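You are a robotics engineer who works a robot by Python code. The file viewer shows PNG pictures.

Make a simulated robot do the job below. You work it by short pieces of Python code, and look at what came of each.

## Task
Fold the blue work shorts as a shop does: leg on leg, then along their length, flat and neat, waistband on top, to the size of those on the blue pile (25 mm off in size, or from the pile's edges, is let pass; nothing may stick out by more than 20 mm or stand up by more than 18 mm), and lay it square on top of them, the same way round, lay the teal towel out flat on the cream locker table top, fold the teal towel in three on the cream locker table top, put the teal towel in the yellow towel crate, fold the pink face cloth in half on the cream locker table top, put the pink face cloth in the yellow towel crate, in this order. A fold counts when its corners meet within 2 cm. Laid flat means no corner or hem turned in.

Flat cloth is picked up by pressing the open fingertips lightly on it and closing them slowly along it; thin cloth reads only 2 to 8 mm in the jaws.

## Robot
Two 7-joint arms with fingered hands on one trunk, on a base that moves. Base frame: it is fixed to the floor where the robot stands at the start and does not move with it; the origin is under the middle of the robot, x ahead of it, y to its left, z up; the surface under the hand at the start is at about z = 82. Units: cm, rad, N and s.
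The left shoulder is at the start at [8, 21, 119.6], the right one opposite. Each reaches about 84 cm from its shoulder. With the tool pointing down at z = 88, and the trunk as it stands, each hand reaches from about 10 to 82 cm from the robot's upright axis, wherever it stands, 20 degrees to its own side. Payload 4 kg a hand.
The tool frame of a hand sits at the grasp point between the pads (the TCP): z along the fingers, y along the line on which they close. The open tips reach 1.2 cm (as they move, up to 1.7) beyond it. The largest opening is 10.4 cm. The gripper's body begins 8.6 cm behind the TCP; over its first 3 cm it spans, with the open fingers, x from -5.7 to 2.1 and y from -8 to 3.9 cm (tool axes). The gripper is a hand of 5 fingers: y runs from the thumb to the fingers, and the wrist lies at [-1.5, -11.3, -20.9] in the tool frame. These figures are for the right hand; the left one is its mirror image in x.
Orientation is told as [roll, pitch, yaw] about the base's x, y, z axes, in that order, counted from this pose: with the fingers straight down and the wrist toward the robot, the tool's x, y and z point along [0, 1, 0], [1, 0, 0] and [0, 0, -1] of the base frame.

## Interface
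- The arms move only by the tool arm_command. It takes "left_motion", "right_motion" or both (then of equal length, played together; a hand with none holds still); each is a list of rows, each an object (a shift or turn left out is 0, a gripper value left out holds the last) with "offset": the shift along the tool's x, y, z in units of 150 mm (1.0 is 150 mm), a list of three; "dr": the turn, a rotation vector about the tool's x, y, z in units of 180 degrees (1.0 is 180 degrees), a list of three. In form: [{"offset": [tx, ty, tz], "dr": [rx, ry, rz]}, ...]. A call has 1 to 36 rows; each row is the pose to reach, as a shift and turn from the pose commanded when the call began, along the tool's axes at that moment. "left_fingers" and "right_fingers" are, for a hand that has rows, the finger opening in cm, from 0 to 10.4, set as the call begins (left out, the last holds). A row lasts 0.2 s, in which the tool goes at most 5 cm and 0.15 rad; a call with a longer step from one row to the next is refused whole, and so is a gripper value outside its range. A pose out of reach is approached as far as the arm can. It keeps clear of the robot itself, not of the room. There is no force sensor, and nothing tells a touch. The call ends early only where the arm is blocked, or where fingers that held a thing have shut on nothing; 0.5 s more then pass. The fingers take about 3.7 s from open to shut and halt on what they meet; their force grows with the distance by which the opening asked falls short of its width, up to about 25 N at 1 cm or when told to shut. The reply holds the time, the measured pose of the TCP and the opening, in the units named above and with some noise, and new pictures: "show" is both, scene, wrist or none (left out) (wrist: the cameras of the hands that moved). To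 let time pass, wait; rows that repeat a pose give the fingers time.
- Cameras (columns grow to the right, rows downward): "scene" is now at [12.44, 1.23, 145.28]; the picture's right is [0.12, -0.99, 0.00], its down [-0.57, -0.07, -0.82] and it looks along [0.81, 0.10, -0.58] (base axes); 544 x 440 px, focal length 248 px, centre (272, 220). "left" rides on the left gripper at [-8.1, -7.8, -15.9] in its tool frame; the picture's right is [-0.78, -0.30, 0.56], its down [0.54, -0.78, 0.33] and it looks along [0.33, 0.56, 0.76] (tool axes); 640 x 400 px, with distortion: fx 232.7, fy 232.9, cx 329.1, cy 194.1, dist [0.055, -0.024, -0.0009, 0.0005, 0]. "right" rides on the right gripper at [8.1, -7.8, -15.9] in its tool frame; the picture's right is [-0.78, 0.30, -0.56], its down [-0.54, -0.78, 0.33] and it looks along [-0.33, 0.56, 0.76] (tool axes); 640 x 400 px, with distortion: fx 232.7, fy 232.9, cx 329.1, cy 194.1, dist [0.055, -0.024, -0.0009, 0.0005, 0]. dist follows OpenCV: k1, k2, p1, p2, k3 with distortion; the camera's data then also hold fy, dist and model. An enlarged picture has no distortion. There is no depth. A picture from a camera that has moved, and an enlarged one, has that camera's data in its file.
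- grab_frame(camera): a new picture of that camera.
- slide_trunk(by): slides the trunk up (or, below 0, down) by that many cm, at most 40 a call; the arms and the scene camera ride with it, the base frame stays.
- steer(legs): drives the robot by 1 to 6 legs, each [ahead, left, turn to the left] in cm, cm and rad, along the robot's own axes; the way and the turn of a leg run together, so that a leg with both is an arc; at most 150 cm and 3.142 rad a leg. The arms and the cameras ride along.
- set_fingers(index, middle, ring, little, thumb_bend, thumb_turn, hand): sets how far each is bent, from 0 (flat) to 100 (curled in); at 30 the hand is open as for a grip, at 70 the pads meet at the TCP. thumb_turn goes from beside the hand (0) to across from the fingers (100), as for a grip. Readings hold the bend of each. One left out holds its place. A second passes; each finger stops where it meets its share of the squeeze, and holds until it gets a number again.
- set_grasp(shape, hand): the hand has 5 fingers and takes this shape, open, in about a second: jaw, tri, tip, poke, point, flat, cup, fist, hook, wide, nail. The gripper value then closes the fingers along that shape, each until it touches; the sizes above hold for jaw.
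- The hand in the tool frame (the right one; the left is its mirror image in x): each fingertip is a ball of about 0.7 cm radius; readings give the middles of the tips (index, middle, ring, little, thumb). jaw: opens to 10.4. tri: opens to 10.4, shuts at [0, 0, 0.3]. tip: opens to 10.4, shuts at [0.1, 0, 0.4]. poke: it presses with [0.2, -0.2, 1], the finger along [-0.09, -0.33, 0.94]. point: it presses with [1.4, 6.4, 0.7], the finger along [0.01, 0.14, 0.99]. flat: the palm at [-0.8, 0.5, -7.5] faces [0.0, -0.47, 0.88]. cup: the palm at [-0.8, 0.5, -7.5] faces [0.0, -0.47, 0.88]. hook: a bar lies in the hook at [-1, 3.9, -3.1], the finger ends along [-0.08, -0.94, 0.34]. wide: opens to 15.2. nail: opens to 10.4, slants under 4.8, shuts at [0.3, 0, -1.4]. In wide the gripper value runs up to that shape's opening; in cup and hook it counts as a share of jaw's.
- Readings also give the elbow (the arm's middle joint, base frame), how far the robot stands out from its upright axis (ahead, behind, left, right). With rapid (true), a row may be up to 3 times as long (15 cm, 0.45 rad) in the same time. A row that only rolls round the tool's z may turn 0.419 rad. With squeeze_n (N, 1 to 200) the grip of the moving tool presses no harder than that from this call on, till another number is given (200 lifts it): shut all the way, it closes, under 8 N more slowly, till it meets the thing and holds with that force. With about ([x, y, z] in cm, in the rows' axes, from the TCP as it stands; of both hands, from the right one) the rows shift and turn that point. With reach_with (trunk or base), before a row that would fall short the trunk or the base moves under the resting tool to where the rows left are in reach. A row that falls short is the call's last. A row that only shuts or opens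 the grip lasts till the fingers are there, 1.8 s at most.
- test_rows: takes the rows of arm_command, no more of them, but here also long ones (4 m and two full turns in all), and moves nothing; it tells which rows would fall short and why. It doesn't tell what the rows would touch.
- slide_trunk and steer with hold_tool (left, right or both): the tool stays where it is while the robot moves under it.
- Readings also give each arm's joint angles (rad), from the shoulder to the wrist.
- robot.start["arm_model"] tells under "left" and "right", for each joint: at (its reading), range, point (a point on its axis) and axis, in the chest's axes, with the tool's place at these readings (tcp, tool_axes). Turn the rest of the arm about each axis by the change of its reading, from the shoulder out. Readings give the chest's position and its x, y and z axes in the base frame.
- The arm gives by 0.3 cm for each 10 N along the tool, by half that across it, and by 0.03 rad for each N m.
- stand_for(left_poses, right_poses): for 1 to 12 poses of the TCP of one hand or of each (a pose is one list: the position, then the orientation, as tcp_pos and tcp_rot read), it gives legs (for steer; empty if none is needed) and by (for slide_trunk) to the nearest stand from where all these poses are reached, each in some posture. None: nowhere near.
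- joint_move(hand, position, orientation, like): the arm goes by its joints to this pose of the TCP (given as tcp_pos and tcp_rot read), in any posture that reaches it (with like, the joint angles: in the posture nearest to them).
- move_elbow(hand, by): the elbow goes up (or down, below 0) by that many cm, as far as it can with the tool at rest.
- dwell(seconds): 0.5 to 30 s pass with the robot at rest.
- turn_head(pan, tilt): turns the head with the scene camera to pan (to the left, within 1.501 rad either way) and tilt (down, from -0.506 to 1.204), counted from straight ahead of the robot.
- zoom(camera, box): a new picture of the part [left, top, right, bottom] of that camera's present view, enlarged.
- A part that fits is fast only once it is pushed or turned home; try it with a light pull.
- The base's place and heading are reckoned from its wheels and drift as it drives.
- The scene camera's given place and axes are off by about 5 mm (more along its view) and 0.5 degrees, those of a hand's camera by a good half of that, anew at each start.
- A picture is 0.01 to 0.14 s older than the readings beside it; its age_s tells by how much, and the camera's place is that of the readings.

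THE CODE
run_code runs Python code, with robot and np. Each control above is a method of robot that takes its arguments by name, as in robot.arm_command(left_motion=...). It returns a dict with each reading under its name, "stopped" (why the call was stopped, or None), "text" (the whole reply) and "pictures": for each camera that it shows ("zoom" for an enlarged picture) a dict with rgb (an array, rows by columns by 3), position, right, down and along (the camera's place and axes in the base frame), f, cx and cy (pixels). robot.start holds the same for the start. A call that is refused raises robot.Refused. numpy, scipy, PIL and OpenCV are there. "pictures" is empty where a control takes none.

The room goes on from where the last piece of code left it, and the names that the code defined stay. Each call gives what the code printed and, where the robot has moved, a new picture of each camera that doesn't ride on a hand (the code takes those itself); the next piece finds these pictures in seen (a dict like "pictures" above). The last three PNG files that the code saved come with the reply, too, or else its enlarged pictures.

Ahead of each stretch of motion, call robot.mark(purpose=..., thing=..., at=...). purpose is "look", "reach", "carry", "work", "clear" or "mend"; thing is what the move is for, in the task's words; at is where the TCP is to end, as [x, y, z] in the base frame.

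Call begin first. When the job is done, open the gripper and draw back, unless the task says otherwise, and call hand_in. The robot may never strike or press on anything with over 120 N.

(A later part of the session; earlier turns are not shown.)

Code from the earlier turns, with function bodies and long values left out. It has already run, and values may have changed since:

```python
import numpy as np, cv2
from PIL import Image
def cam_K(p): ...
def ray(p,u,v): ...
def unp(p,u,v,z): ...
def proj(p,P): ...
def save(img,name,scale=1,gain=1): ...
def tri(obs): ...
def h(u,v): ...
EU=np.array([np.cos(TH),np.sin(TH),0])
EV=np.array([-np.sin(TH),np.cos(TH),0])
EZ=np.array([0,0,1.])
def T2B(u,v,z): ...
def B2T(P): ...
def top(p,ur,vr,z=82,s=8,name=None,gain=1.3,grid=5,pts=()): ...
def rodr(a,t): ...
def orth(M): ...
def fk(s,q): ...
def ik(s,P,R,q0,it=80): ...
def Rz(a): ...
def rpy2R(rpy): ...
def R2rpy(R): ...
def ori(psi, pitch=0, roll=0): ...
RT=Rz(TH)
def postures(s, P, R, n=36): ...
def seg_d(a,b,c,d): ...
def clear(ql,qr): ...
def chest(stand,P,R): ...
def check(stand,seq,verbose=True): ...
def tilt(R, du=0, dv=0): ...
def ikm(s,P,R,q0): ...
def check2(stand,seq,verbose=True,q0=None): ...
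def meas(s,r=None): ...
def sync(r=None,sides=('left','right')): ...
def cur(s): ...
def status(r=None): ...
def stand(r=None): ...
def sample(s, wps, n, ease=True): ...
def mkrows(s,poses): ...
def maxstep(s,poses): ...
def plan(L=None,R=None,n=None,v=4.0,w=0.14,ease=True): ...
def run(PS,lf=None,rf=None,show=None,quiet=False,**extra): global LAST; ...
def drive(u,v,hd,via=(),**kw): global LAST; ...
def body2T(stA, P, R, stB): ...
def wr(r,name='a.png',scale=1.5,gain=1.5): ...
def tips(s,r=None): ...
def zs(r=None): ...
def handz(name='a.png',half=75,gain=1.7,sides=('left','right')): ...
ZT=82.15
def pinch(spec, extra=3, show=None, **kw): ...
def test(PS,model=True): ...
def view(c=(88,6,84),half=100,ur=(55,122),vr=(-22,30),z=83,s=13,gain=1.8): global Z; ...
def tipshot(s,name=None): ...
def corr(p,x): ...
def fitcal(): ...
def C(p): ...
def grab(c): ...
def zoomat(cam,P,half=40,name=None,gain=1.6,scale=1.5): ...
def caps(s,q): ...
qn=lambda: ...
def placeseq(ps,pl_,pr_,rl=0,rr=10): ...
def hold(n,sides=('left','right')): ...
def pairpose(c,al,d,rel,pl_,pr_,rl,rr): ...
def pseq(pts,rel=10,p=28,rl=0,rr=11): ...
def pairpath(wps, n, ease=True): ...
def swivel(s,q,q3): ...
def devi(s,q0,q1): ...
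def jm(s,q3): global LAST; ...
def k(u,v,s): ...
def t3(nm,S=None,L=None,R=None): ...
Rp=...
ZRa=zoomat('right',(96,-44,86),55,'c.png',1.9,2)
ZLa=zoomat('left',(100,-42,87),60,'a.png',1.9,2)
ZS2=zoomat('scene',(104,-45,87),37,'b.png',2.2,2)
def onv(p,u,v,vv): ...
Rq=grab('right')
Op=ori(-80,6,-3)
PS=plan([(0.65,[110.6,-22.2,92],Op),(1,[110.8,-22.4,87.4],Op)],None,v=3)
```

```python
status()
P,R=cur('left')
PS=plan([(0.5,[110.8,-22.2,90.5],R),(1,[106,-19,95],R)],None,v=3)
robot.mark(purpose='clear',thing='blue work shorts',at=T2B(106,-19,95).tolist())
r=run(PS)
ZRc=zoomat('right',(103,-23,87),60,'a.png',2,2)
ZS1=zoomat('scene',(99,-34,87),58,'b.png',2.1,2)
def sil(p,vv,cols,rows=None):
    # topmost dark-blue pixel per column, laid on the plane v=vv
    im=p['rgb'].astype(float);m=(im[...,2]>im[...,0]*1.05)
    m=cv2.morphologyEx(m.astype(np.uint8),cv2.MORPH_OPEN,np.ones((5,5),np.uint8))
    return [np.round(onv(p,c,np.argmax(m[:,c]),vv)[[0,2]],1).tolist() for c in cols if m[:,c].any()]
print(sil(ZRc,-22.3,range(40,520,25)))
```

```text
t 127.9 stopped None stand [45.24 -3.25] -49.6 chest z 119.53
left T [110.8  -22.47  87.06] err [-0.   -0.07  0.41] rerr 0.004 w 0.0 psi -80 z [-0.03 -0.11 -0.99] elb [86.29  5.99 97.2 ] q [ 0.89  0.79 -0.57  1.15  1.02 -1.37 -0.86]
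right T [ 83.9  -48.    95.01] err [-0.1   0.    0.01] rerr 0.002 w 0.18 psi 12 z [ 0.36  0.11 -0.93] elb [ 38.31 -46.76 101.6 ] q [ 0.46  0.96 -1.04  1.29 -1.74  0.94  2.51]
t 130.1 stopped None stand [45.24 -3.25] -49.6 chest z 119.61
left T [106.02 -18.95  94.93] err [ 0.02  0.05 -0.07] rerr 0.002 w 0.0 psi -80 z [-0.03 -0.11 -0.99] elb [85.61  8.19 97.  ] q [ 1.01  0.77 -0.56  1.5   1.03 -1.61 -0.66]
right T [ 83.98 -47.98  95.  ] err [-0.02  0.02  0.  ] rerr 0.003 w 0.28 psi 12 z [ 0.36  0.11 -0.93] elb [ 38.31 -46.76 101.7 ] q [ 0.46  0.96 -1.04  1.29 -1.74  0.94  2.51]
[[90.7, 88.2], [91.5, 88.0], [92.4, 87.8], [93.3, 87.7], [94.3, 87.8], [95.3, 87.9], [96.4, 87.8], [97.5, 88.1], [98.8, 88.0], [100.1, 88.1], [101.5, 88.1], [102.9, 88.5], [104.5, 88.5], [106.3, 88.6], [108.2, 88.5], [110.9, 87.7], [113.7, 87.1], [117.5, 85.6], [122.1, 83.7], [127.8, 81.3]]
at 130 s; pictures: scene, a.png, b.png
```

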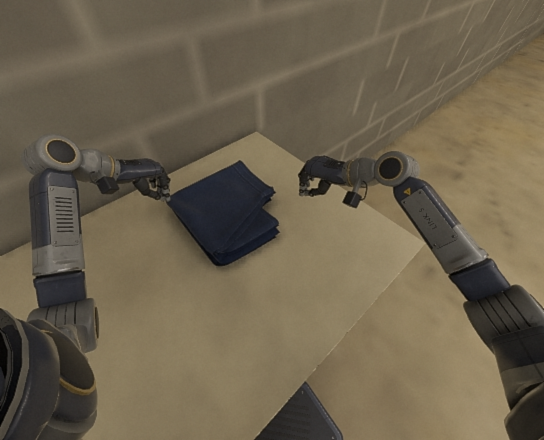

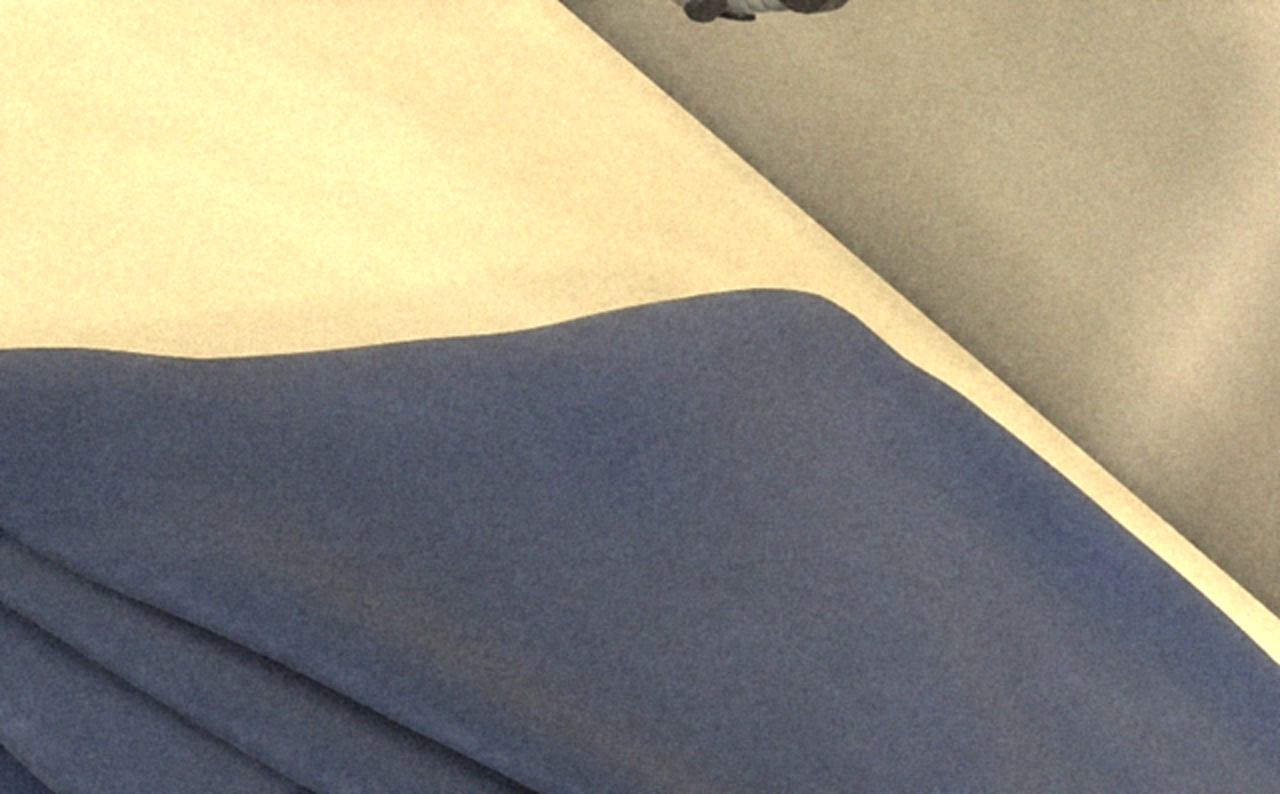

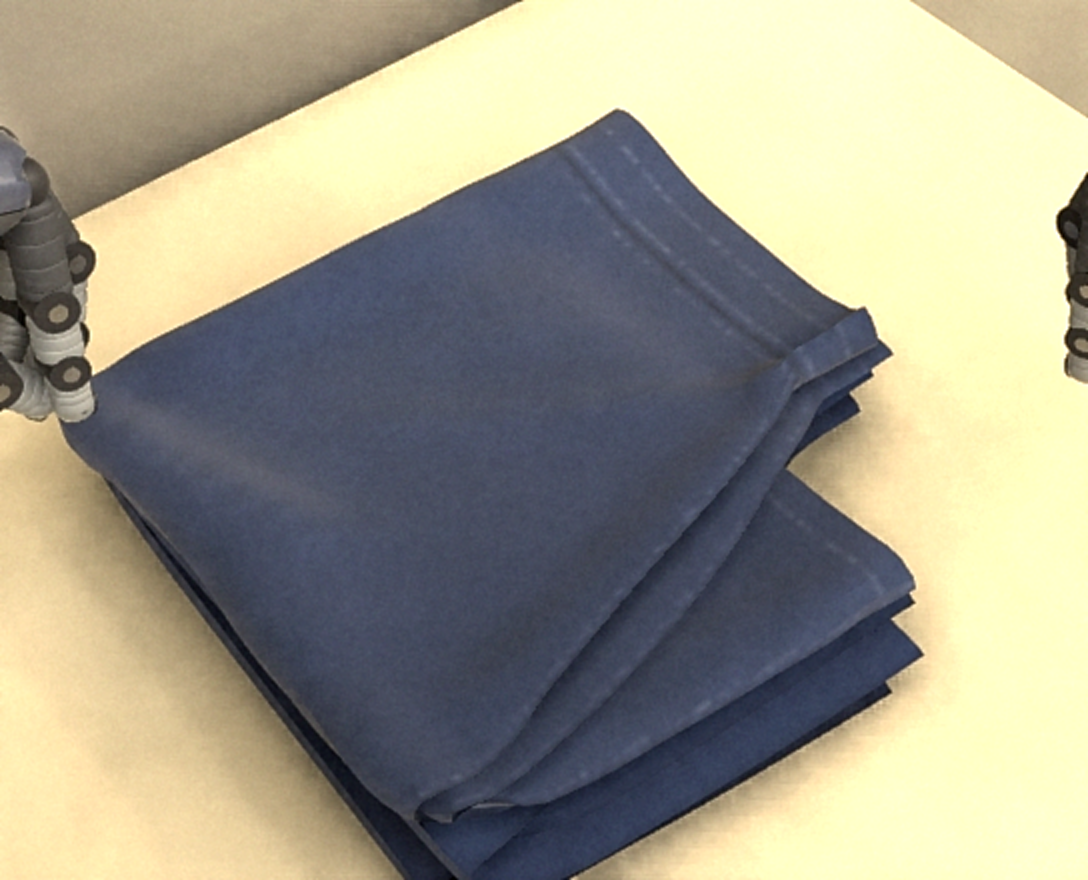

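```python
from scipy import ndimage as ndi
def avgzoom(cam,P,half,n=6):
    zs_=[zoomat(cam,P,half) for _ in range(n)]
    z=dict(zs_[0]);z['rgb']=np.mean([q['rgb'].astype(np.float32) for q in zs_],0)
    for kk in('position','right','down','along'): z[kk]=np.mean([q[kk] for q in zs_],0)
    return z
def rect(p,ur,vr,z,s):
    us=np.arange(ur[1],ur[0],-1/s)-0.5/s;vs=np.arange(vr[1],vr[0],-1/s)-0.5/s
    V,U=np.meshgrid(vs,us);P=U.reshape(-1,1)*EU+V.reshape(-1,1)*EV+z*EZ
    uv=proj(p,P).astype(np.float32).reshape(U.shape+(2,))
    g=p['rgb'].astype(np.float32).mean(2)
    return cv2.remap(g,uv[...,0],uv[...,1],cv2.INTER_LINEAR)
def hp(a,s1,s2):
    a=np.log(a+5);d=cv2.GaussianBlur(a,(0,0),s1)-cv2.GaussianBlur(a,(0,0),s2);return np.clip(d,-0.03,0.03)
def sweep(pa,pb,ur,vr,zr,s=10,win=1.2,s1=1.0,s2=4):
    best=None;sc=[]
    for z in zr:
        a=hp(rect(pa,ur,vr,z,s),s1,s2);b=hp(rect(pb,ur,vr,z,s),s1,s2);G=lambda x:cv2.GaussianBlur(x,(0,0),win*s)
        sc.append(G(a*b)/np.sqrt(G(a*a)*G(b*b)+1e-12))
    sc=np.array(sc);return np.array(zr)[sc.argmax(0)],sc.max(0)
AS=avgzoom('scene',(103,-28,87),37);AR=avgzoom('right',(103,-28,87),55);AL=avgzoom('left',(103,-28,87),120)
ur,vr=(88,116),(-40,-18)
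ims=[np.clip(128+hp(rect(p,ur,vr,87,14),1.2,6)*5000,0,255).astype(np.uint8) for p in(AS,AR,AL)]
Image.fromarray(np.hstack(ims)).save('a.png')
zr=np.arange(84.5,90.5,0.1)
for nm,(a,b) in dict(SR=(AS,AR),SL=(AS,AL),RL=(AR,AL)).items():
    H,Q=sweep(a,b,ur,vr,zr);print(nm,'q',np.median(Q).round(2));print(np.round(H[10::20,10::20],1))
```

```text
SR q 0.35
[[86.6 86.8 87.1 87.4 87.7 87.7 87.8 87.8 87.8 87.6 87.4]
 [86.8 86.8 87.1 87.4 87.7 87.8 87.9 87.9 87.9 87.7 87.4]
 [86.9 86.9 90.3 90.2 90.3 87.8 87.9 87.9 87.9 87.7 87.5]
 [86.9 86.9 90.3 90.4 90.4 90.4 90.4 90.4 90.4 90.4 90.4]
 [86.6 87.5 89.6 84.7 84.8 86.8 86.8 86.7 86.9 87.  86.7]
 [86.3 86.2 90.  86.1 86.2 89.5 86.8 86.8 86.9 86.9 86.8]
 [86.1 87.4 90.4 90.4 86.8 86.8 86.9 86.8 86.8 86.8 86.8]
 [86.  87.3 88.8 85.3 87.  86.8 86.9 86.9 86.9 89.  90.3]
 [85.9 89.9 89.9 87.1 86.9 86.8 86.8 86.9 86.9 89.  89.1]
 [89.9 89.8 89.9 84.8 86.9 86.8 86.8 86.8 84.6 89.  89.2]
 [89.8 89.7 89.3 84.5 86.8 86.8 86.8 89.6 88.5 88.8 89. ]
 [84.5 88.6 88.4 84.5 84.5 86.8 86.9 86.9 88.4 88.5 88.7]
 [84.5 84.5 84.5 84.5 86.9 86.9 86.9 87.  88.1 88.2 88.4]
 [84.5 84.5 84.5 84.5 84.5 86.9 86.6 87.5 87.6 87.9 88.1]]
SL q 0.26
[[90.  89.6 90.4 86.9 86.5 90.  87.8 84.8 87.2 86.9 86.7]
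 [84.5 85.3 90.4 90.4 86.5 88.4 88.4 87.6 87.3 87.1 86.9]
 [84.5 84.5 90.4 88.1 86.  88.  88.  87.9 87.7 87.2 87.2]
 [84.5 84.5 88.8 88.3 86.1 86.3 88.2 84.6 85.3 87.2 87.2]
 [84.5 84.8 89.5 89.4 87.9 88.5 86.4 85.2 88.5 87.2 87.1]
 [84.7 84.8 89.5 88.9 86.8 86.6 87.  88.5 88.6 87.1 87.1]
 [84.9 85.2 89.6 88.9 86.8 86.9 87.  87.1 90.4 86.3 87.1]
 [84.9 85.8 90.3 89.5 86.9 86.8 86.8 86.9 86.9 87.1 87. ]
 [84.9 86.  86.3 89.7 86.8 86.7 86.6 86.8 87.  87.  87. ]
 [85.6 86.  87.  86.9 87.6 86.7 86.7 86.8 86.9 86.9 86.8]
 [86.6 86.2 87.  86.8 86.7 86.8 86.8 87.  87.1 90.3 85.1]
 [86.6 87.1 87.1 86.8 86.8 86.9 87.  87.  87.1 88.3 88.3]
 [87.6 90.4 87.  86.9 86.9 86.9 87.  87.  87.  87.1 88.3]
 [84.5 90.4 90.4 86.9 86.9 88.3 84.8 84.8 90.4 86.8 89.2]]
RL q 0.23
[[86.6 86.8 88.4 87.3 87.2 89.9 88.1 87.8 87.7 87.5 87.3]
 [86.8 86.9 88.3 85.9 89.6 89.8 89.8 89.7 87.7 87.5 87.3]
 [86.5 86.5 88.5 89.5 89.6 89.8 89.8 89.7 89.7 89.7 89.8]
 [86.4 87.5 88.5 89.4 89.5 90.2 89.9 89.9 89.8 89.6 84.8]
 [86.1 87.5 89.7 89.5 89.4 90.2 90.2 88.7 88.6 89.6 84.9]
 [85.9 87.4 90.  90.  88.1 87.2 90.1 88.6 88.5 88.7 84.9]
 [85.7 85.7 90.3 90.3 86.8 90.2 90.3 90.2 90.1 89.8 86.9]
 [85.7 85.6 90.4 90.4 87.1 88.9 89.  90.3 87.9 88.  87.7]
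 [85.6 85.6 85.6 86.1 89.9 89.8 86.6 89.9 88.7 88.  87.9]
 [89.2 89.2 89.3 85.9 88.8 87.4 85.3 85.6 85.8 87.8 88.5]
 [89.2 89.2 89.2 85.3 87.6 88.1 87.6 85.  85.8 86.6 88.5]
 [84.8 84.8 84.8 84.8 90.  87.9 87.8 87.8 85.  90.3 90.4]
 [84.5 84.6 89.6 90.  86.9 86.9 87.  87.8 87.8 90.1 90.3]
 [84.9 84.5 90.  89.9 86.9 87.8 87.8 87.8 89.8 89.8 90. ]]
at 130 s; pictures: a.png
```

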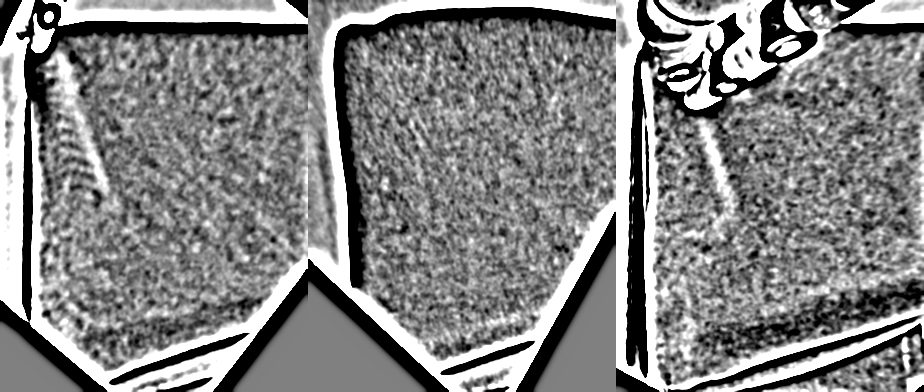

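```python
def prep(p,s1,s2):
    im=p['rgb'].astype(np.float32);sm=cv2.GaussianBlur(im,(0,0),1.5)
    m=(sm[...,2]>sm[...,0]*1.08).astype(np.uint8);m=cv2.erode(m,np.ones((7,7),np.uint8)).astype(np.float32)
    g=np.log(im.mean(2)+5);B=lambda x,s:cv2.GaussianBlur(x,(0,0),s)
    d=B(g*m,s1)/(B(m,s1)+1e-6)-B(g*m,s2)/(B(m,s2)+1e-6);d=np.clip(d,-0.02,0.02)*m
    q=dict(p);q['rgb']=np.repeat(d[...,None],3,2);return q
def sweep2(pa,pb,ur,vr,zr,s=12,win=0.7):
    sc=[]
    for z in zr:
        a=rect(pa,ur,vr,z,s);b=rect(pb,ur,vr,z,s);G=lambda x:cv2.GaussianBlur(x,(0,0),win*s)
        sc.append(G(a*b)/np.sqrt((G(a*a)+4e-6)*(G(b*b)+4e-6)))
    return np.array(sc)
AS=avgzoom('scene',(103,-28,87),37,16);AR=avgzoom('right',(105,-26,87),40,16);AL=avgzoom('left',(103,-26,87),100,10)
a,b,c=prep(AS,1.2,5),prep(AR,1.6,7),prep(AL,1.4,6)
ur,vr=(90,116),(-34,-19);zr=np.arange(85.5,90,0.1)
for nm,sc in dict(SR=sweep2(a,b,ur,vr,zr),SL=sweep2(a,c,ur,vr,zr)).items():
    H=zr[sc.argmax(0)];Q=sc.max(0);print(nm,'      v',np.arange(-19.5,-34,-1))
    for i,u in zip(range(6,H.shape[0],18),np.arange(115.5,90,-1.5)):
        print(u,' '.join(f'{H[i,j]:5.1f}' if Q[i,j]>0.3 else '    .' for j in range(6,H.shape[1],12)))
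```

```text
SR       v [-19.5 -20.5 -21.5 -22.5 -23.5 -24.5 -25.5 -26.5 -27.5 -28.5 -29.5 -30.5 -31.5 -32.5 -33.5]
115.5     .     .     .     .     .     .     .     .     .     .     .     .     .     .     .
114.0     .     .     .     .     .     .     .     .     .     .     .     .     .     .     .
112.5     .     .  87.2  87.2  87.2     .     .     .     .     .     .     .     .     .     .
111.0     .     .     .     .     .     .     .     .     .     .  87.6     .     .     .  85.7
109.5     .     .     .     .     .     .     .  87.0  87.0     .     .     .  87.0  87.0  87.8
108.0     .     .     .     .     .     .     .     .     .     .     .     .  86.8  86.8     .
106.5     .     .     .     .     .     .     .     .     .     .     .     .  86.7  86.8  86.8
105.0     .     .     .     .     .     .  86.1     .     .     .     .     .  86.8  86.8  88.9
103.5  86.2  86.3  86.3     .  89.5     .     .     .     .  86.9  86.9  86.9  86.9     .     .
102.0  86.2  86.2  86.3     .     .     .     .     .  86.8  86.8  86.9  86.9  86.9  86.9     .
100.5  86.2  86.3  86.2     .     .     .     .     .  86.8  86.8  86.8  86.8     .     .  87.0
99.0     .     .     .     .     .     .     .  86.9     .     .  86.8  86.8  86.8  86.8     .
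97.5     .     .     .     .     .     .  87.0  86.9     .     .     .  86.8     .     .     .
96.0     .     .     .     .     .     .     .     .  86.8  86.8  86.8  86.8     .     .     .
94.5     .     .     .     .     .     .  86.9  86.8  86.8  86.8  86.8     .     .     .     .
93.0     .     .     .     .     .     .     .     .     .     .     .     .     .     .     .
91.5     .     .     .     .     .     .     .     .     .     .  87.0     .     .     .     .
SL       v [-19.5 -20.5 -21.5 -22.5 -23.5 -24.5 -25.5 -26.5 -27.5 -28.5 -29.5 -30.5 -31.5 -32.5 -33.5]
115.5     .     .     .     .     .     .     .     .     .     .     .     .     .     .     .
114.0     .     .     .     .     .     .     .     .     .     .     .     .     .     .  87.1
112.5     .     .     .     .     .     .     .     .     .     .     .     .     .     .     .
111.0     .     .     .     .     .     .     .     .     .     .     .     .     .     .     .
109.5     .     .  86.4     .     .     .     .     .     .     .     .     .     .     .     .
108.0     .     .  86.4     .  87.3     .     .     .     .     .     .     .     .     .  87.0
106.5     .     .     .  89.0  88.8     .     .     .     .     .     .     .     .     .  85.5
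105.0  85.5  85.5     .  89.9  89.1  88.8     .     .     .     .     .     .     .     .  88.8
103.5  85.5  85.5     .  89.5  89.6  89.0  87.8     .     .     .     .     .     .  86.9  85.9
102.0  85.5  87.6     .     .  89.9  89.4  88.6  86.8     .     .     .     .     .     .  89.2
100.5  85.6  85.9  86.3     .     .  89.5  89.3     .     .     .     .     .     .  86.9  87.0
99.0  85.9  86.6     .     .     .     .     .     .     .     .     .     .     .  87.0  87.0
97.5     .  86.1     .  87.2     .  87.0     .     .     .     .     .     .     .     .     .
96.0     .     .  87.1     .  86.9  86.9     .     .     .     .  86.7     .     .     .     .
94.5     .     .     .  89.2     .     .     .     .     .  86.8  86.7     .     .     .  86.6
93.0     .     .     .     .     .     .     .     .     .     .  86.7  86.8  87.0  87.0  87.0
91.5     .     .     .     .     .     .     .     .  89.7  86.9  86.9  86.9  87.0  87.0  87.0
at 130 s; pictures: 526_zoom.png, 528_zoom.png, 530_zoom.png
```

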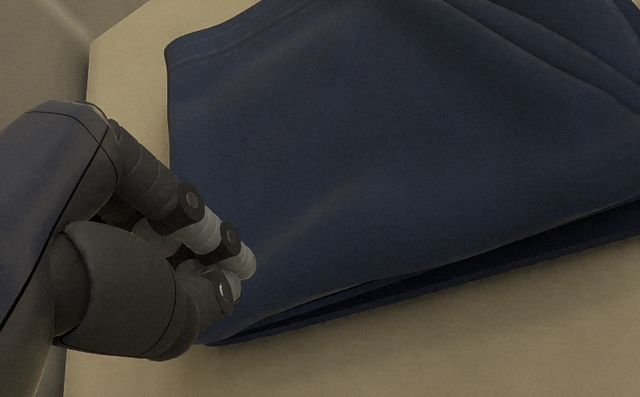

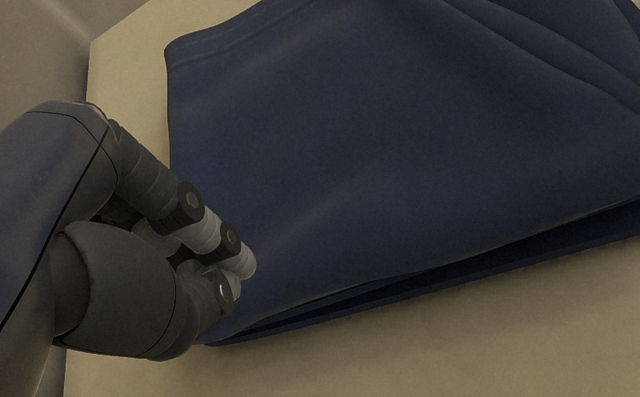

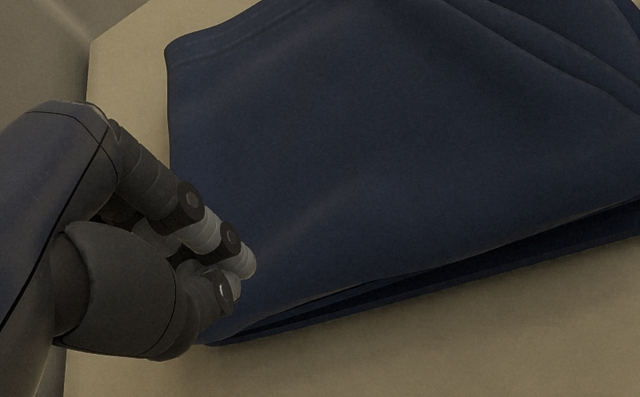

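```python
Rq2=grab('right')
for nm,p in(('before',Rq),('after',Rq2)):
    im=p['rgb'].astype(float);o=[]
    for c in range(100,240,12):
        col=(im[:,c-1:c+2,2]-im[:,c-1:c+2,0]).mean(1);i0=50;i=i0+np.argmax(col[i0:]>-8)
        y=i-1+(-8-col[i-1])/(col[i]-col[i-1]);o.append(np.round(onv(p,c,y,-22.3)[[0,2]],1).tolist())
    print(nm,o)
save(np.hstack([Rq['rgb'][40:160,60:300],Rq2['rgb'][40:160,60:300]]),'a.png',3,1.8)
```

```text
before [[89.2, 88.5], [90.4, 88.5], [91.7, 88.2], [93.1, 88.1], [94.6, 88.0], [96.3, 88.1], [98.1, 88.2], [100.1, 88.2], [102.2, 88.6], [104.6, 89.0], [107.2, 89.5], [110.6, 89.2]]
after [[89.2, 88.5], [90.4, 88.5], [91.7, 88.2], [93.1, 88.1], [94.6, 88.1], [96.2, 88.2], [98.0, 88.2], [100.0, 88.3], [102.2, 88.6], [104.6, 88.8], [107.4, 89.0], [111.3, 88.1]]
at 130 s; pictures: a.png
```

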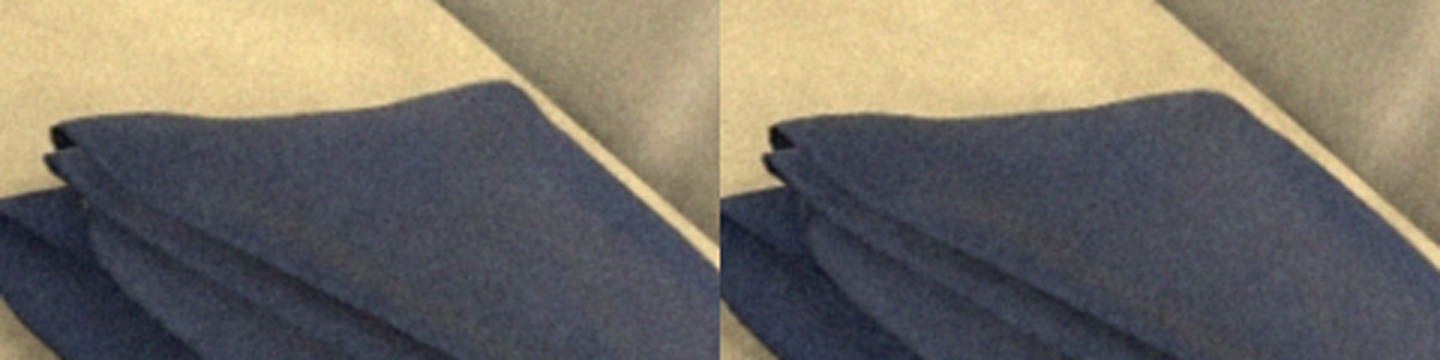

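```python
P,R=cur('left')
robot.mark(purpose='work',thing='blue work shorts',at=T2B(106.5,-21.9,87).tolist())
PS=plan([(0.45,[106.4,-21.6,91],R),(1,[106.5,-21.9,86.65],R)],None,n=7)
PS['left']+= [PS['left'][-1]]*3
r=run(PS,quiet=True);zs()
robot.mark(purpose='clear',thing='blue work shorts',at=T2B(97,0,103).tolist())
PS=plan([(0.25,[106.4,-21.6,90.5],R),(1,[99,-5,102],ori(-55,10))],None,v=3.2)
r=run(PS)
Rq3=grab('right');im=Rq3['rgb'].astype(float);o=[]
for c in range(100,240,12):
    col=(im[:,c-1:c+2,2]-im[:,c-1:c+2,0]).mean(1);i=50+np.argmax(col[50:]>-8)
    y=i-1+(-8-col[i-1])/(col[i]-col[i-1]);o.append(np.round(onv(Rq3,c,y,-22.3)[[0,2]],1).tolist())
print(o)
ZS1=zoomat('scene',(98,-33,87),62,'b.png',2.1,2);top(ZS1,(75,125),(-60,-12),z=86.6,s=16,name='c.png',gain=2.3)
zoomat('left',(100,-30,87),100,'a.png',1.9,2);
```

```text
left cmd 86.65 dz 0.38 tip z [86.84 86.75 86.87 87.99 87.03] w 0.0 [71.0, 71.0, 72.0, 72.0, 70.0, 100.0]
right cmd 95.0 dz 0.02 tip z [94.81 94.79 95.06 96.24 94.63] w 0.44 [70.0, 71.0, 71.0, 71.0, 62.0, 100.0]
t 135.9 stopped None stand [45.24 -3.25] -49.6 chest z 119.64
left T [ 98.99  -4.98 102.01] err [-0.01  0.02  0.01] rerr 0.002 w 0.0 psi -55 z [ 0.1  -0.14 -0.99] elb [78.96 13.15 93.9 ] q [ 1.42  0.6  -0.46  2.13  1.01 -1.88 -0.33]
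right T [ 83.97 -47.97  94.99] err [-0.03  0.03 -0.01] rerr 0.003 w 0.44 psi 12 z [ 0.36  0.11 -0.93] elb [ 38.4  -46.73 101.7 ] q [ 0.46  0.96 -1.04  1.29 -1.74  0.94  2.51]
[[89.2, 88.5], [90.4, 88.4], [91.7, 88.2], [93.1, 88.0], [94.6, 88.1], [96.2, 88.1], [98.0, 88.2], [100.0, 88.3], [102.3, 88.4], [104.8, 88.5], [107.4, 88.9], [111.3, 88.0]]
at 136 s; pictures: scene, b.png, c.png, a.png
```

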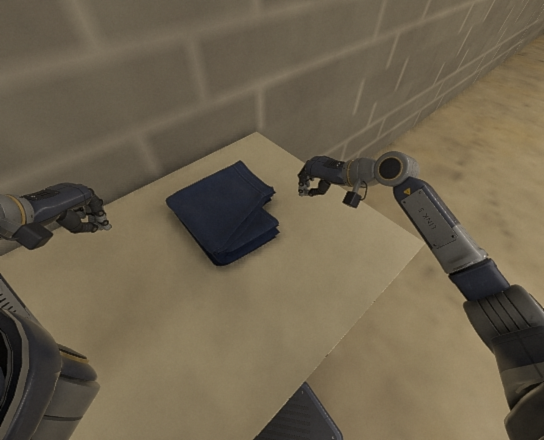

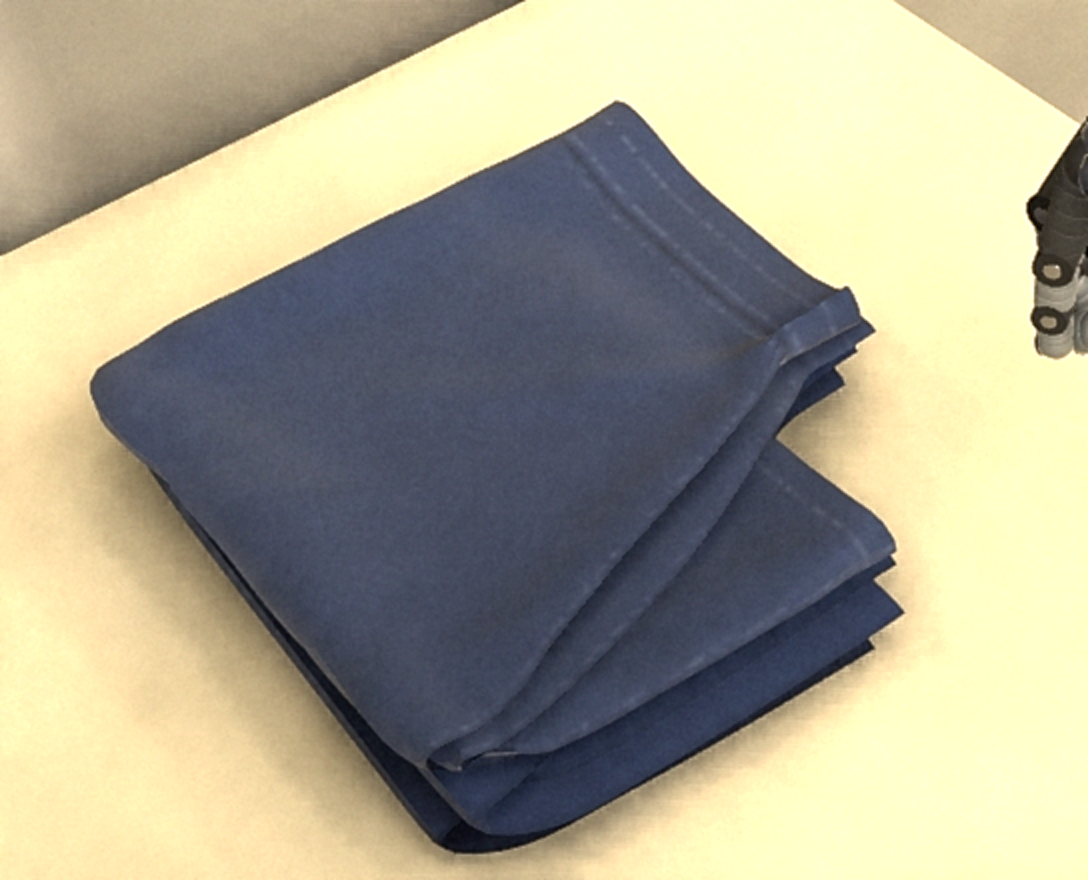

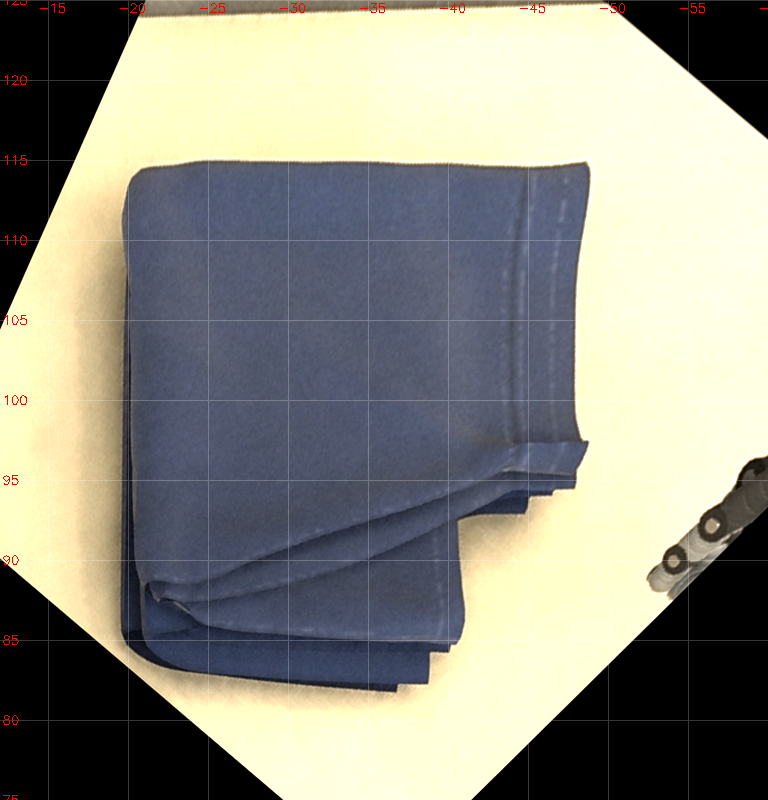

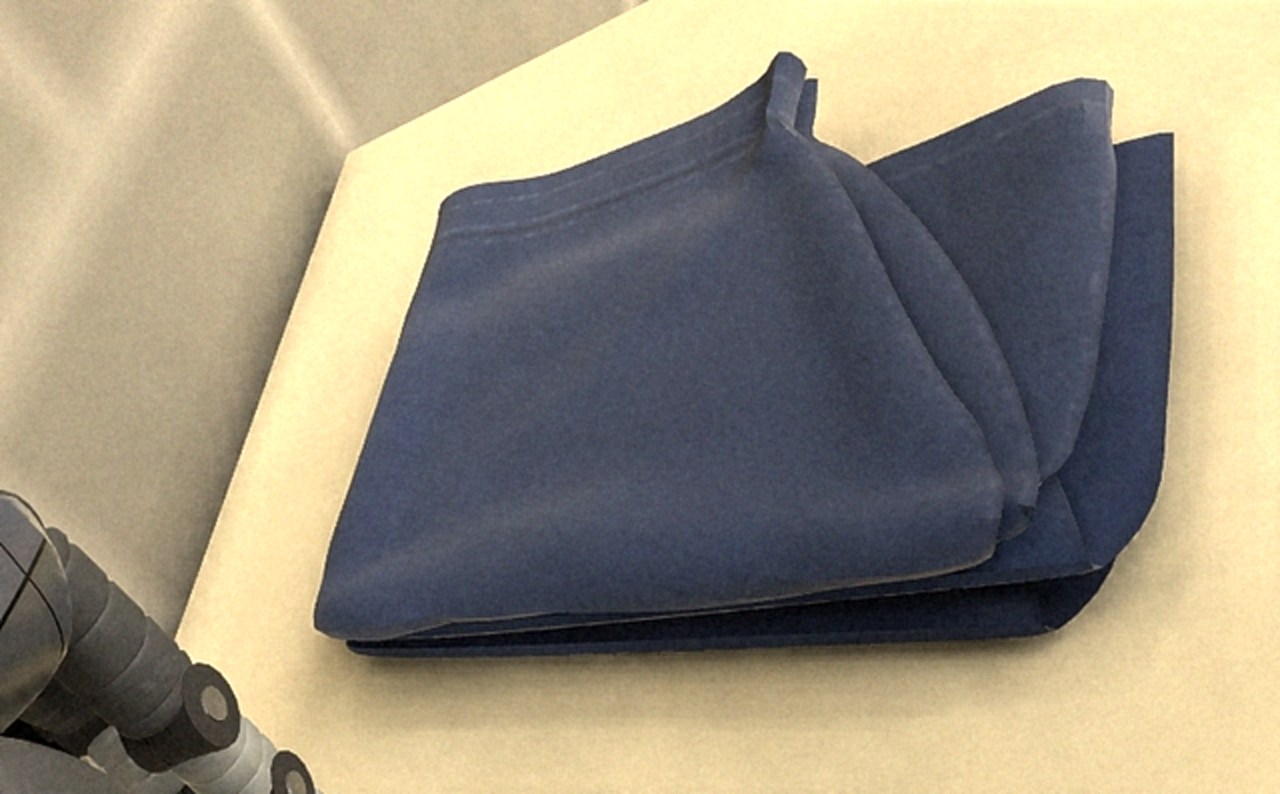

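```python
def bodypose(x,y,z,ps,pitch=0,roll=0,st=None):
    st=st or stand();Rb=Rz(np.radians(st[2]));return Rb@np.array([x,y,0])+[st[0],st[1],z],Rb@ori(ps,pitch,roll)
PRn,RRn=bodypose(42,-26,108,25,10);PLn,RLn=bodypose(42,30,110,-20,10)
qn_,e=ik('right',*chest(stand(),PRn,RRn),np.array([0.4,1.0,-0.8,1.7,0.9,-1.7,0.0]));print(PRn,PLn,qn_,e)
qr0,e=ik('right',*chest(stand(),[76,-48,106],ori(5,20)),qn()[1]);print(qr0,e)
st=stand()
for t in np.linspace(0,1,9):
    p,R_,pts,_=fk('right',qr0+(qn_-qr0)*t);Rb=Rz(np.radians(st[2]));o=np.array([st[0],st[1],st[3]]);print(Rb@p+o,Rb@pts[3]+o)
PS=plan([(1,PLn,RLn)],[(1,[76,-48,106],ori(5,20))]);test(PS)
```

```text
[ 52.65 -52.09 108.  ] [ 95.31 -15.8  110.  ] [ 0.97  0.87 -0.49  2.12  1.1  -1.9  -0.02] 0.0004363472668722154
[ 0.68  1.12 -1.02  1.67 -1.83  1.14  2.93] 0.0036071355436139924
[ 76. -48. 106.] [ 33.15 -49.3  105.54]
[ 78.63 -44.88 118.14] [ 32.27 -48.75 104.62]
[ 76.14 -47.03 130.69] [ 31.44 -48.13 103.73]
[ 70.21 -54.03 138.57] [ 30.66 -47.47 102.86]
[ 64.07 -62.52 138.88] [ 29.93 -46.76 102.01]
[ 60.18 -68.02 132.44] [ 29.26 -46.   101.19]
[ 58.51 -67.5  122.89] [ 28.65 -45.2  100.39]
[ 56.82 -61.15 114.07] [ 28.1  -44.38  99.62]
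[ 52.65 -52.09 108.  ] [ 27.61 -43.52  98.88]
n [5, 5] [array([3.78, 0.07]), array([3.68, 0.04])] every row is in reach
model err 0.0 0.0 min clr 31.0 at 0
at 136 s; pictures: scene
```

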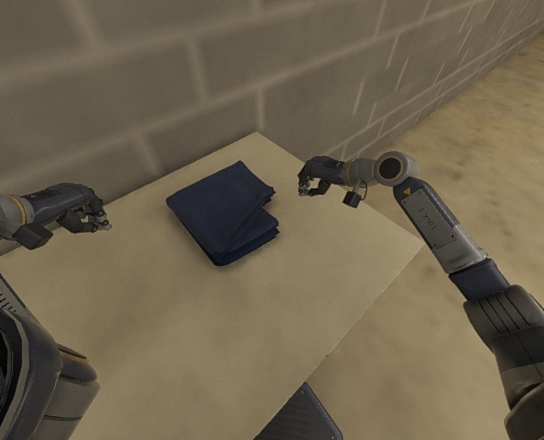

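```python
robot.mark(purpose='clear',thing='blue work shorts',at=T2B(*PRn).tolist())
PS=plan([(1,PLn,RLn)],[(1,[76,-48,106],ori(5,20))],v=3)
r=run(PS,lf=4.5,rf=4.5,quiet=True)
try:
    r=robot.joint_move(hand='right',position=T2B(*PRn).tolist(),orientation=R2rpy(RT@RRn).tolist(),like=qn_.tolist());LAST=r;sync();status()
except robot.Refused as e: print('refused',e)
```

```text
t 143.2 stopped None stand [45.24 -3.25] -49.6 chest z 119.67
left T [ 95.26 -15.85 110.03] err [0. 0. 0.] rerr 0.0 w 4.55 psi -69 z [ 0.06 -0.16 -0.99] elb [ 89.26  15.23 103.7 ] q [ 1.26  1.06 -0.68  2.07  1.29 -1.73  0.07]
right T [ 52.68 -52.13 107.96] err [0. 0. 0.] rerr 0.0 w 4.49 psi -25 z [ 0.16 -0.08 -0.98] elb [ 12.63 -42.32 112.  ] q [ 1.48  1.34 -1.11  2.13  1.48 -1.27  0.16]
at 143 s; pictures: scene
```

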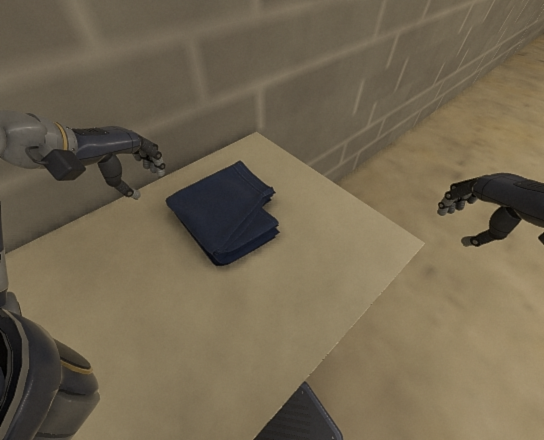

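```python
robot.mark(purpose='reach',thing='teal towel',at=T2B(72,88,110).tolist())
r=drive(30,64,0)
r=robot.turn_head(pan=0.12,tilt=1.0);LAST=r
S6=C(r['pictures']['scene'])
top(S6,(45,132),(0,135),z=ZT,s=8,name='a.png',gain=1.4)
ZT1=zoomat('scene',(70,77,85),70,'b.png',1.7,2)
ZL1=zoomat('left',(70,77,85),110);ZR1=zoomat('right',(70,77,85),90)
save(np.vstack([ZL1['rgb'],ZR1['rgb']]),'c.png',1.6,1.6)
```

```text
legs [[-43.39  56.4    0.87]]
t 147.6 stopped None stand [29.41 64.62] -0.7 chest z 119.67
left T [ 71.84  94.46 110.04] err [0. 0. 0.] rerr 0.0 w 4.55 psi -21 z [ 0.16 -0.06 -0.98] elb [ 44.57 110.33 103.7 ] q [ 1.26  1.06 -0.68  2.07  1.29 -1.73  0.07]
right T [ 71.01  38.52 108.08] err [0. 0. 0.] rerr 0.0 w 4.49 psi 24 z [ 0.16  0.07 -0.98] elb [ 37.31  14.77 112.1 ] q [ 1.48  1.34 -1.1   2.13  1.49 -1.27  0.16]
at 149 s; pictures: scene, a.png, b.png, c.png
```

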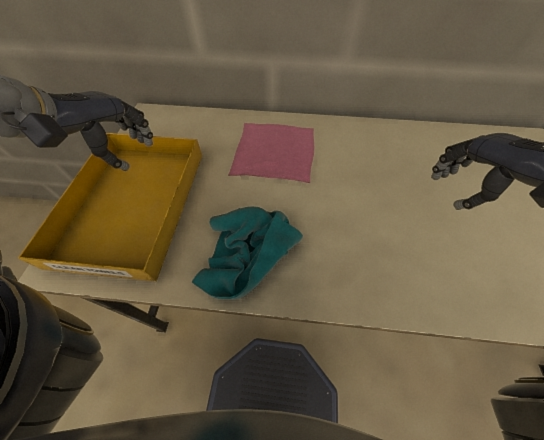

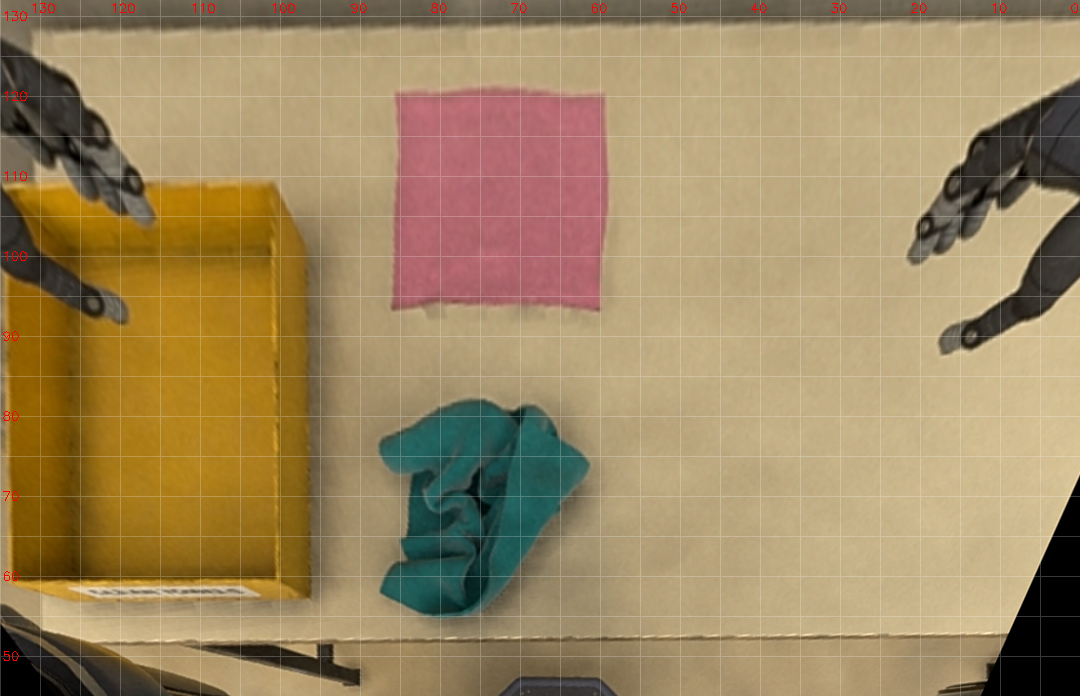

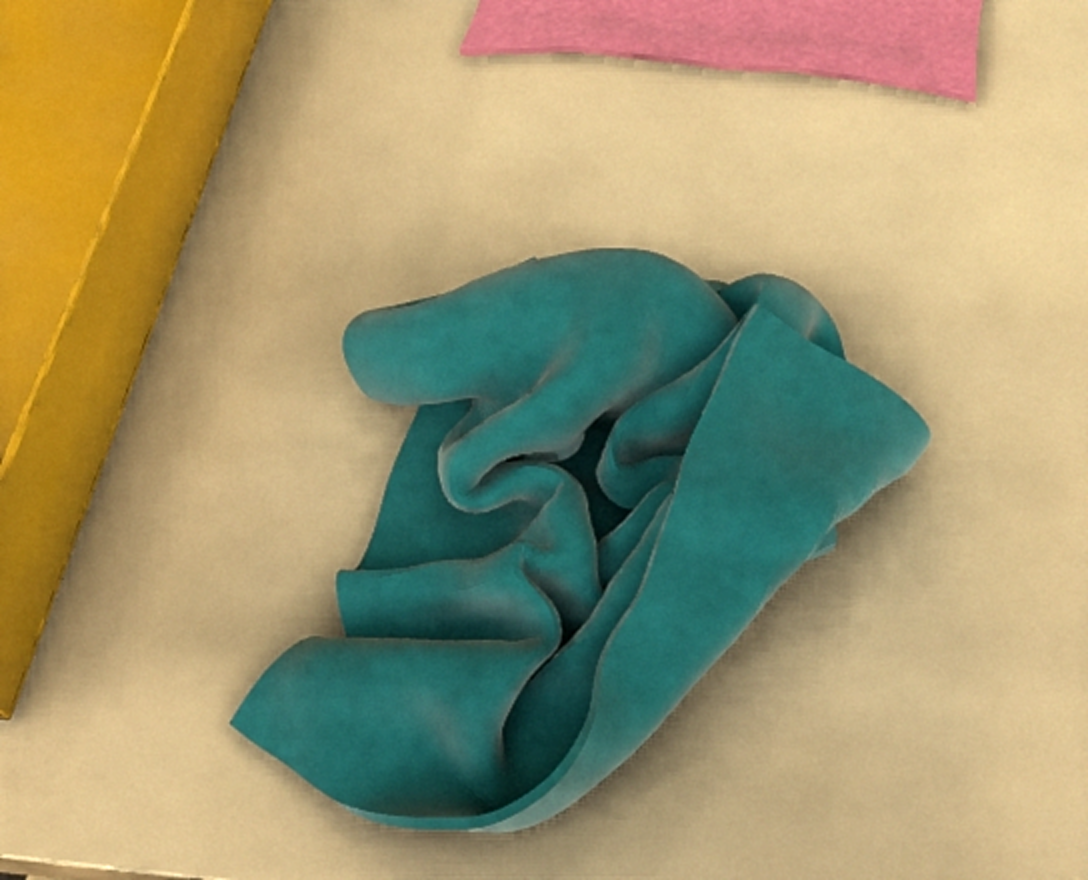

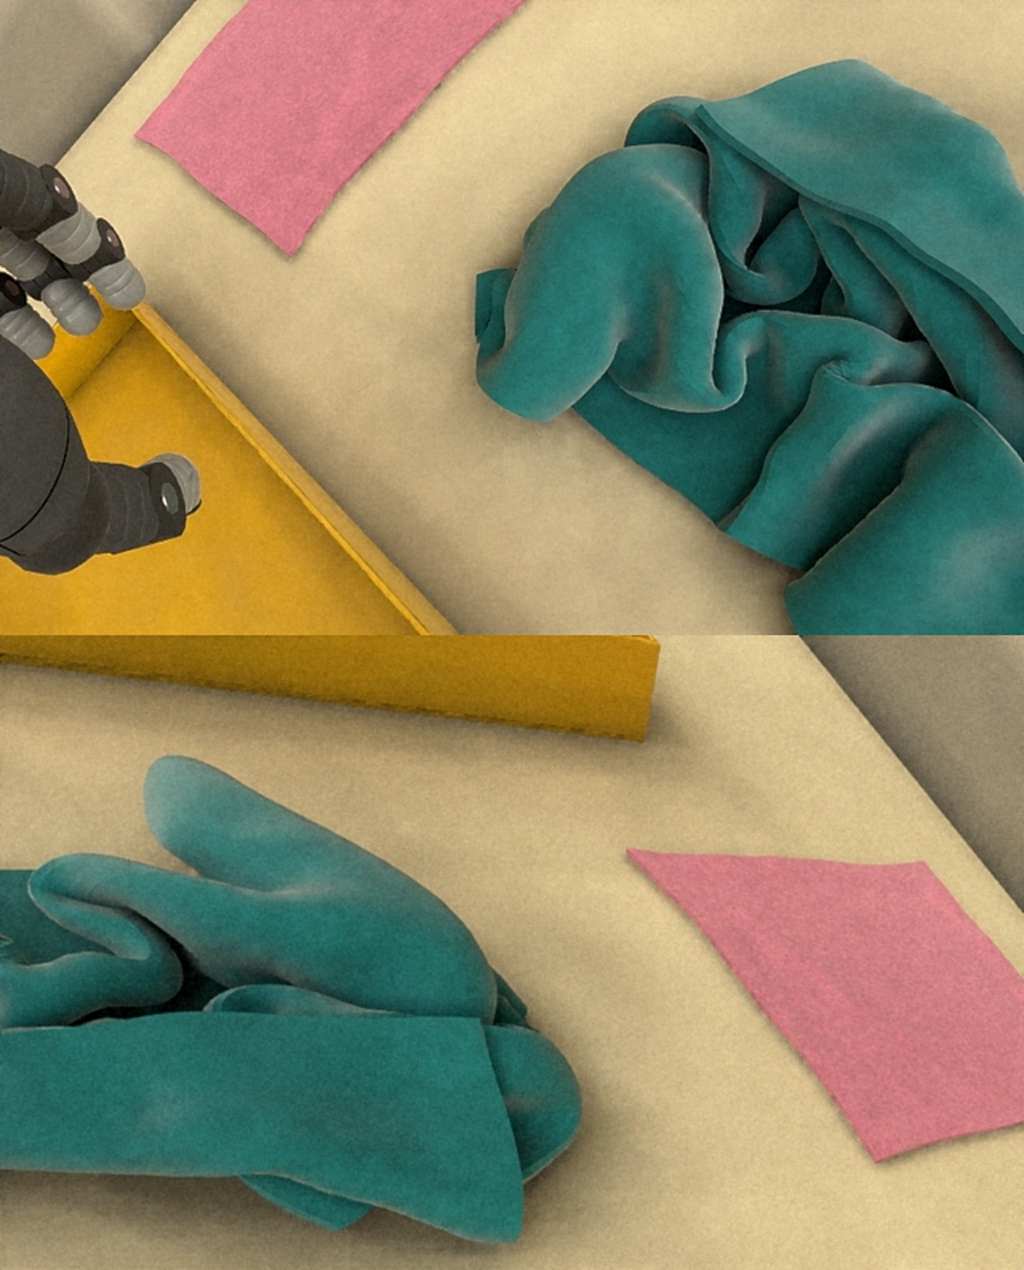

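```python
A,e=tri([(ZT1,*h(755,305)),(ZL1,*k(702,105,1.6)),(ZR1,*k(480,1019-635.2,1.6))]);A=B2T(A);print('A',A,e)
X,e=tri([(ZT1,*h(930,435)),(ZL1,*k(855,60,1.6)),(ZR1,*k(518,1241-635.2,1.6))]);print('A side',B2T(X),e)
ZL2=zoomat('left',(62,80,85),130,'a.png',1.6,2);ZR2=zoomat('right',(62,78,85),100,'b.png',1.6,2)
ZT2=zoomat('scene',(62,80,85),45,'c.png',1.8,2)
```

```text
A [74.74 68.85 89.09] [array([0.7, 1.7]), array([1.6, 1.3]), array([ 3.6, -2.5])]
A side [72.45 61.25 84.09] [array([0.2, 1.4]), array([8.2, 3.1]), array([ 9.7, -5.1])]
at 149 s; pictures: a.png, b.png, c.png
```

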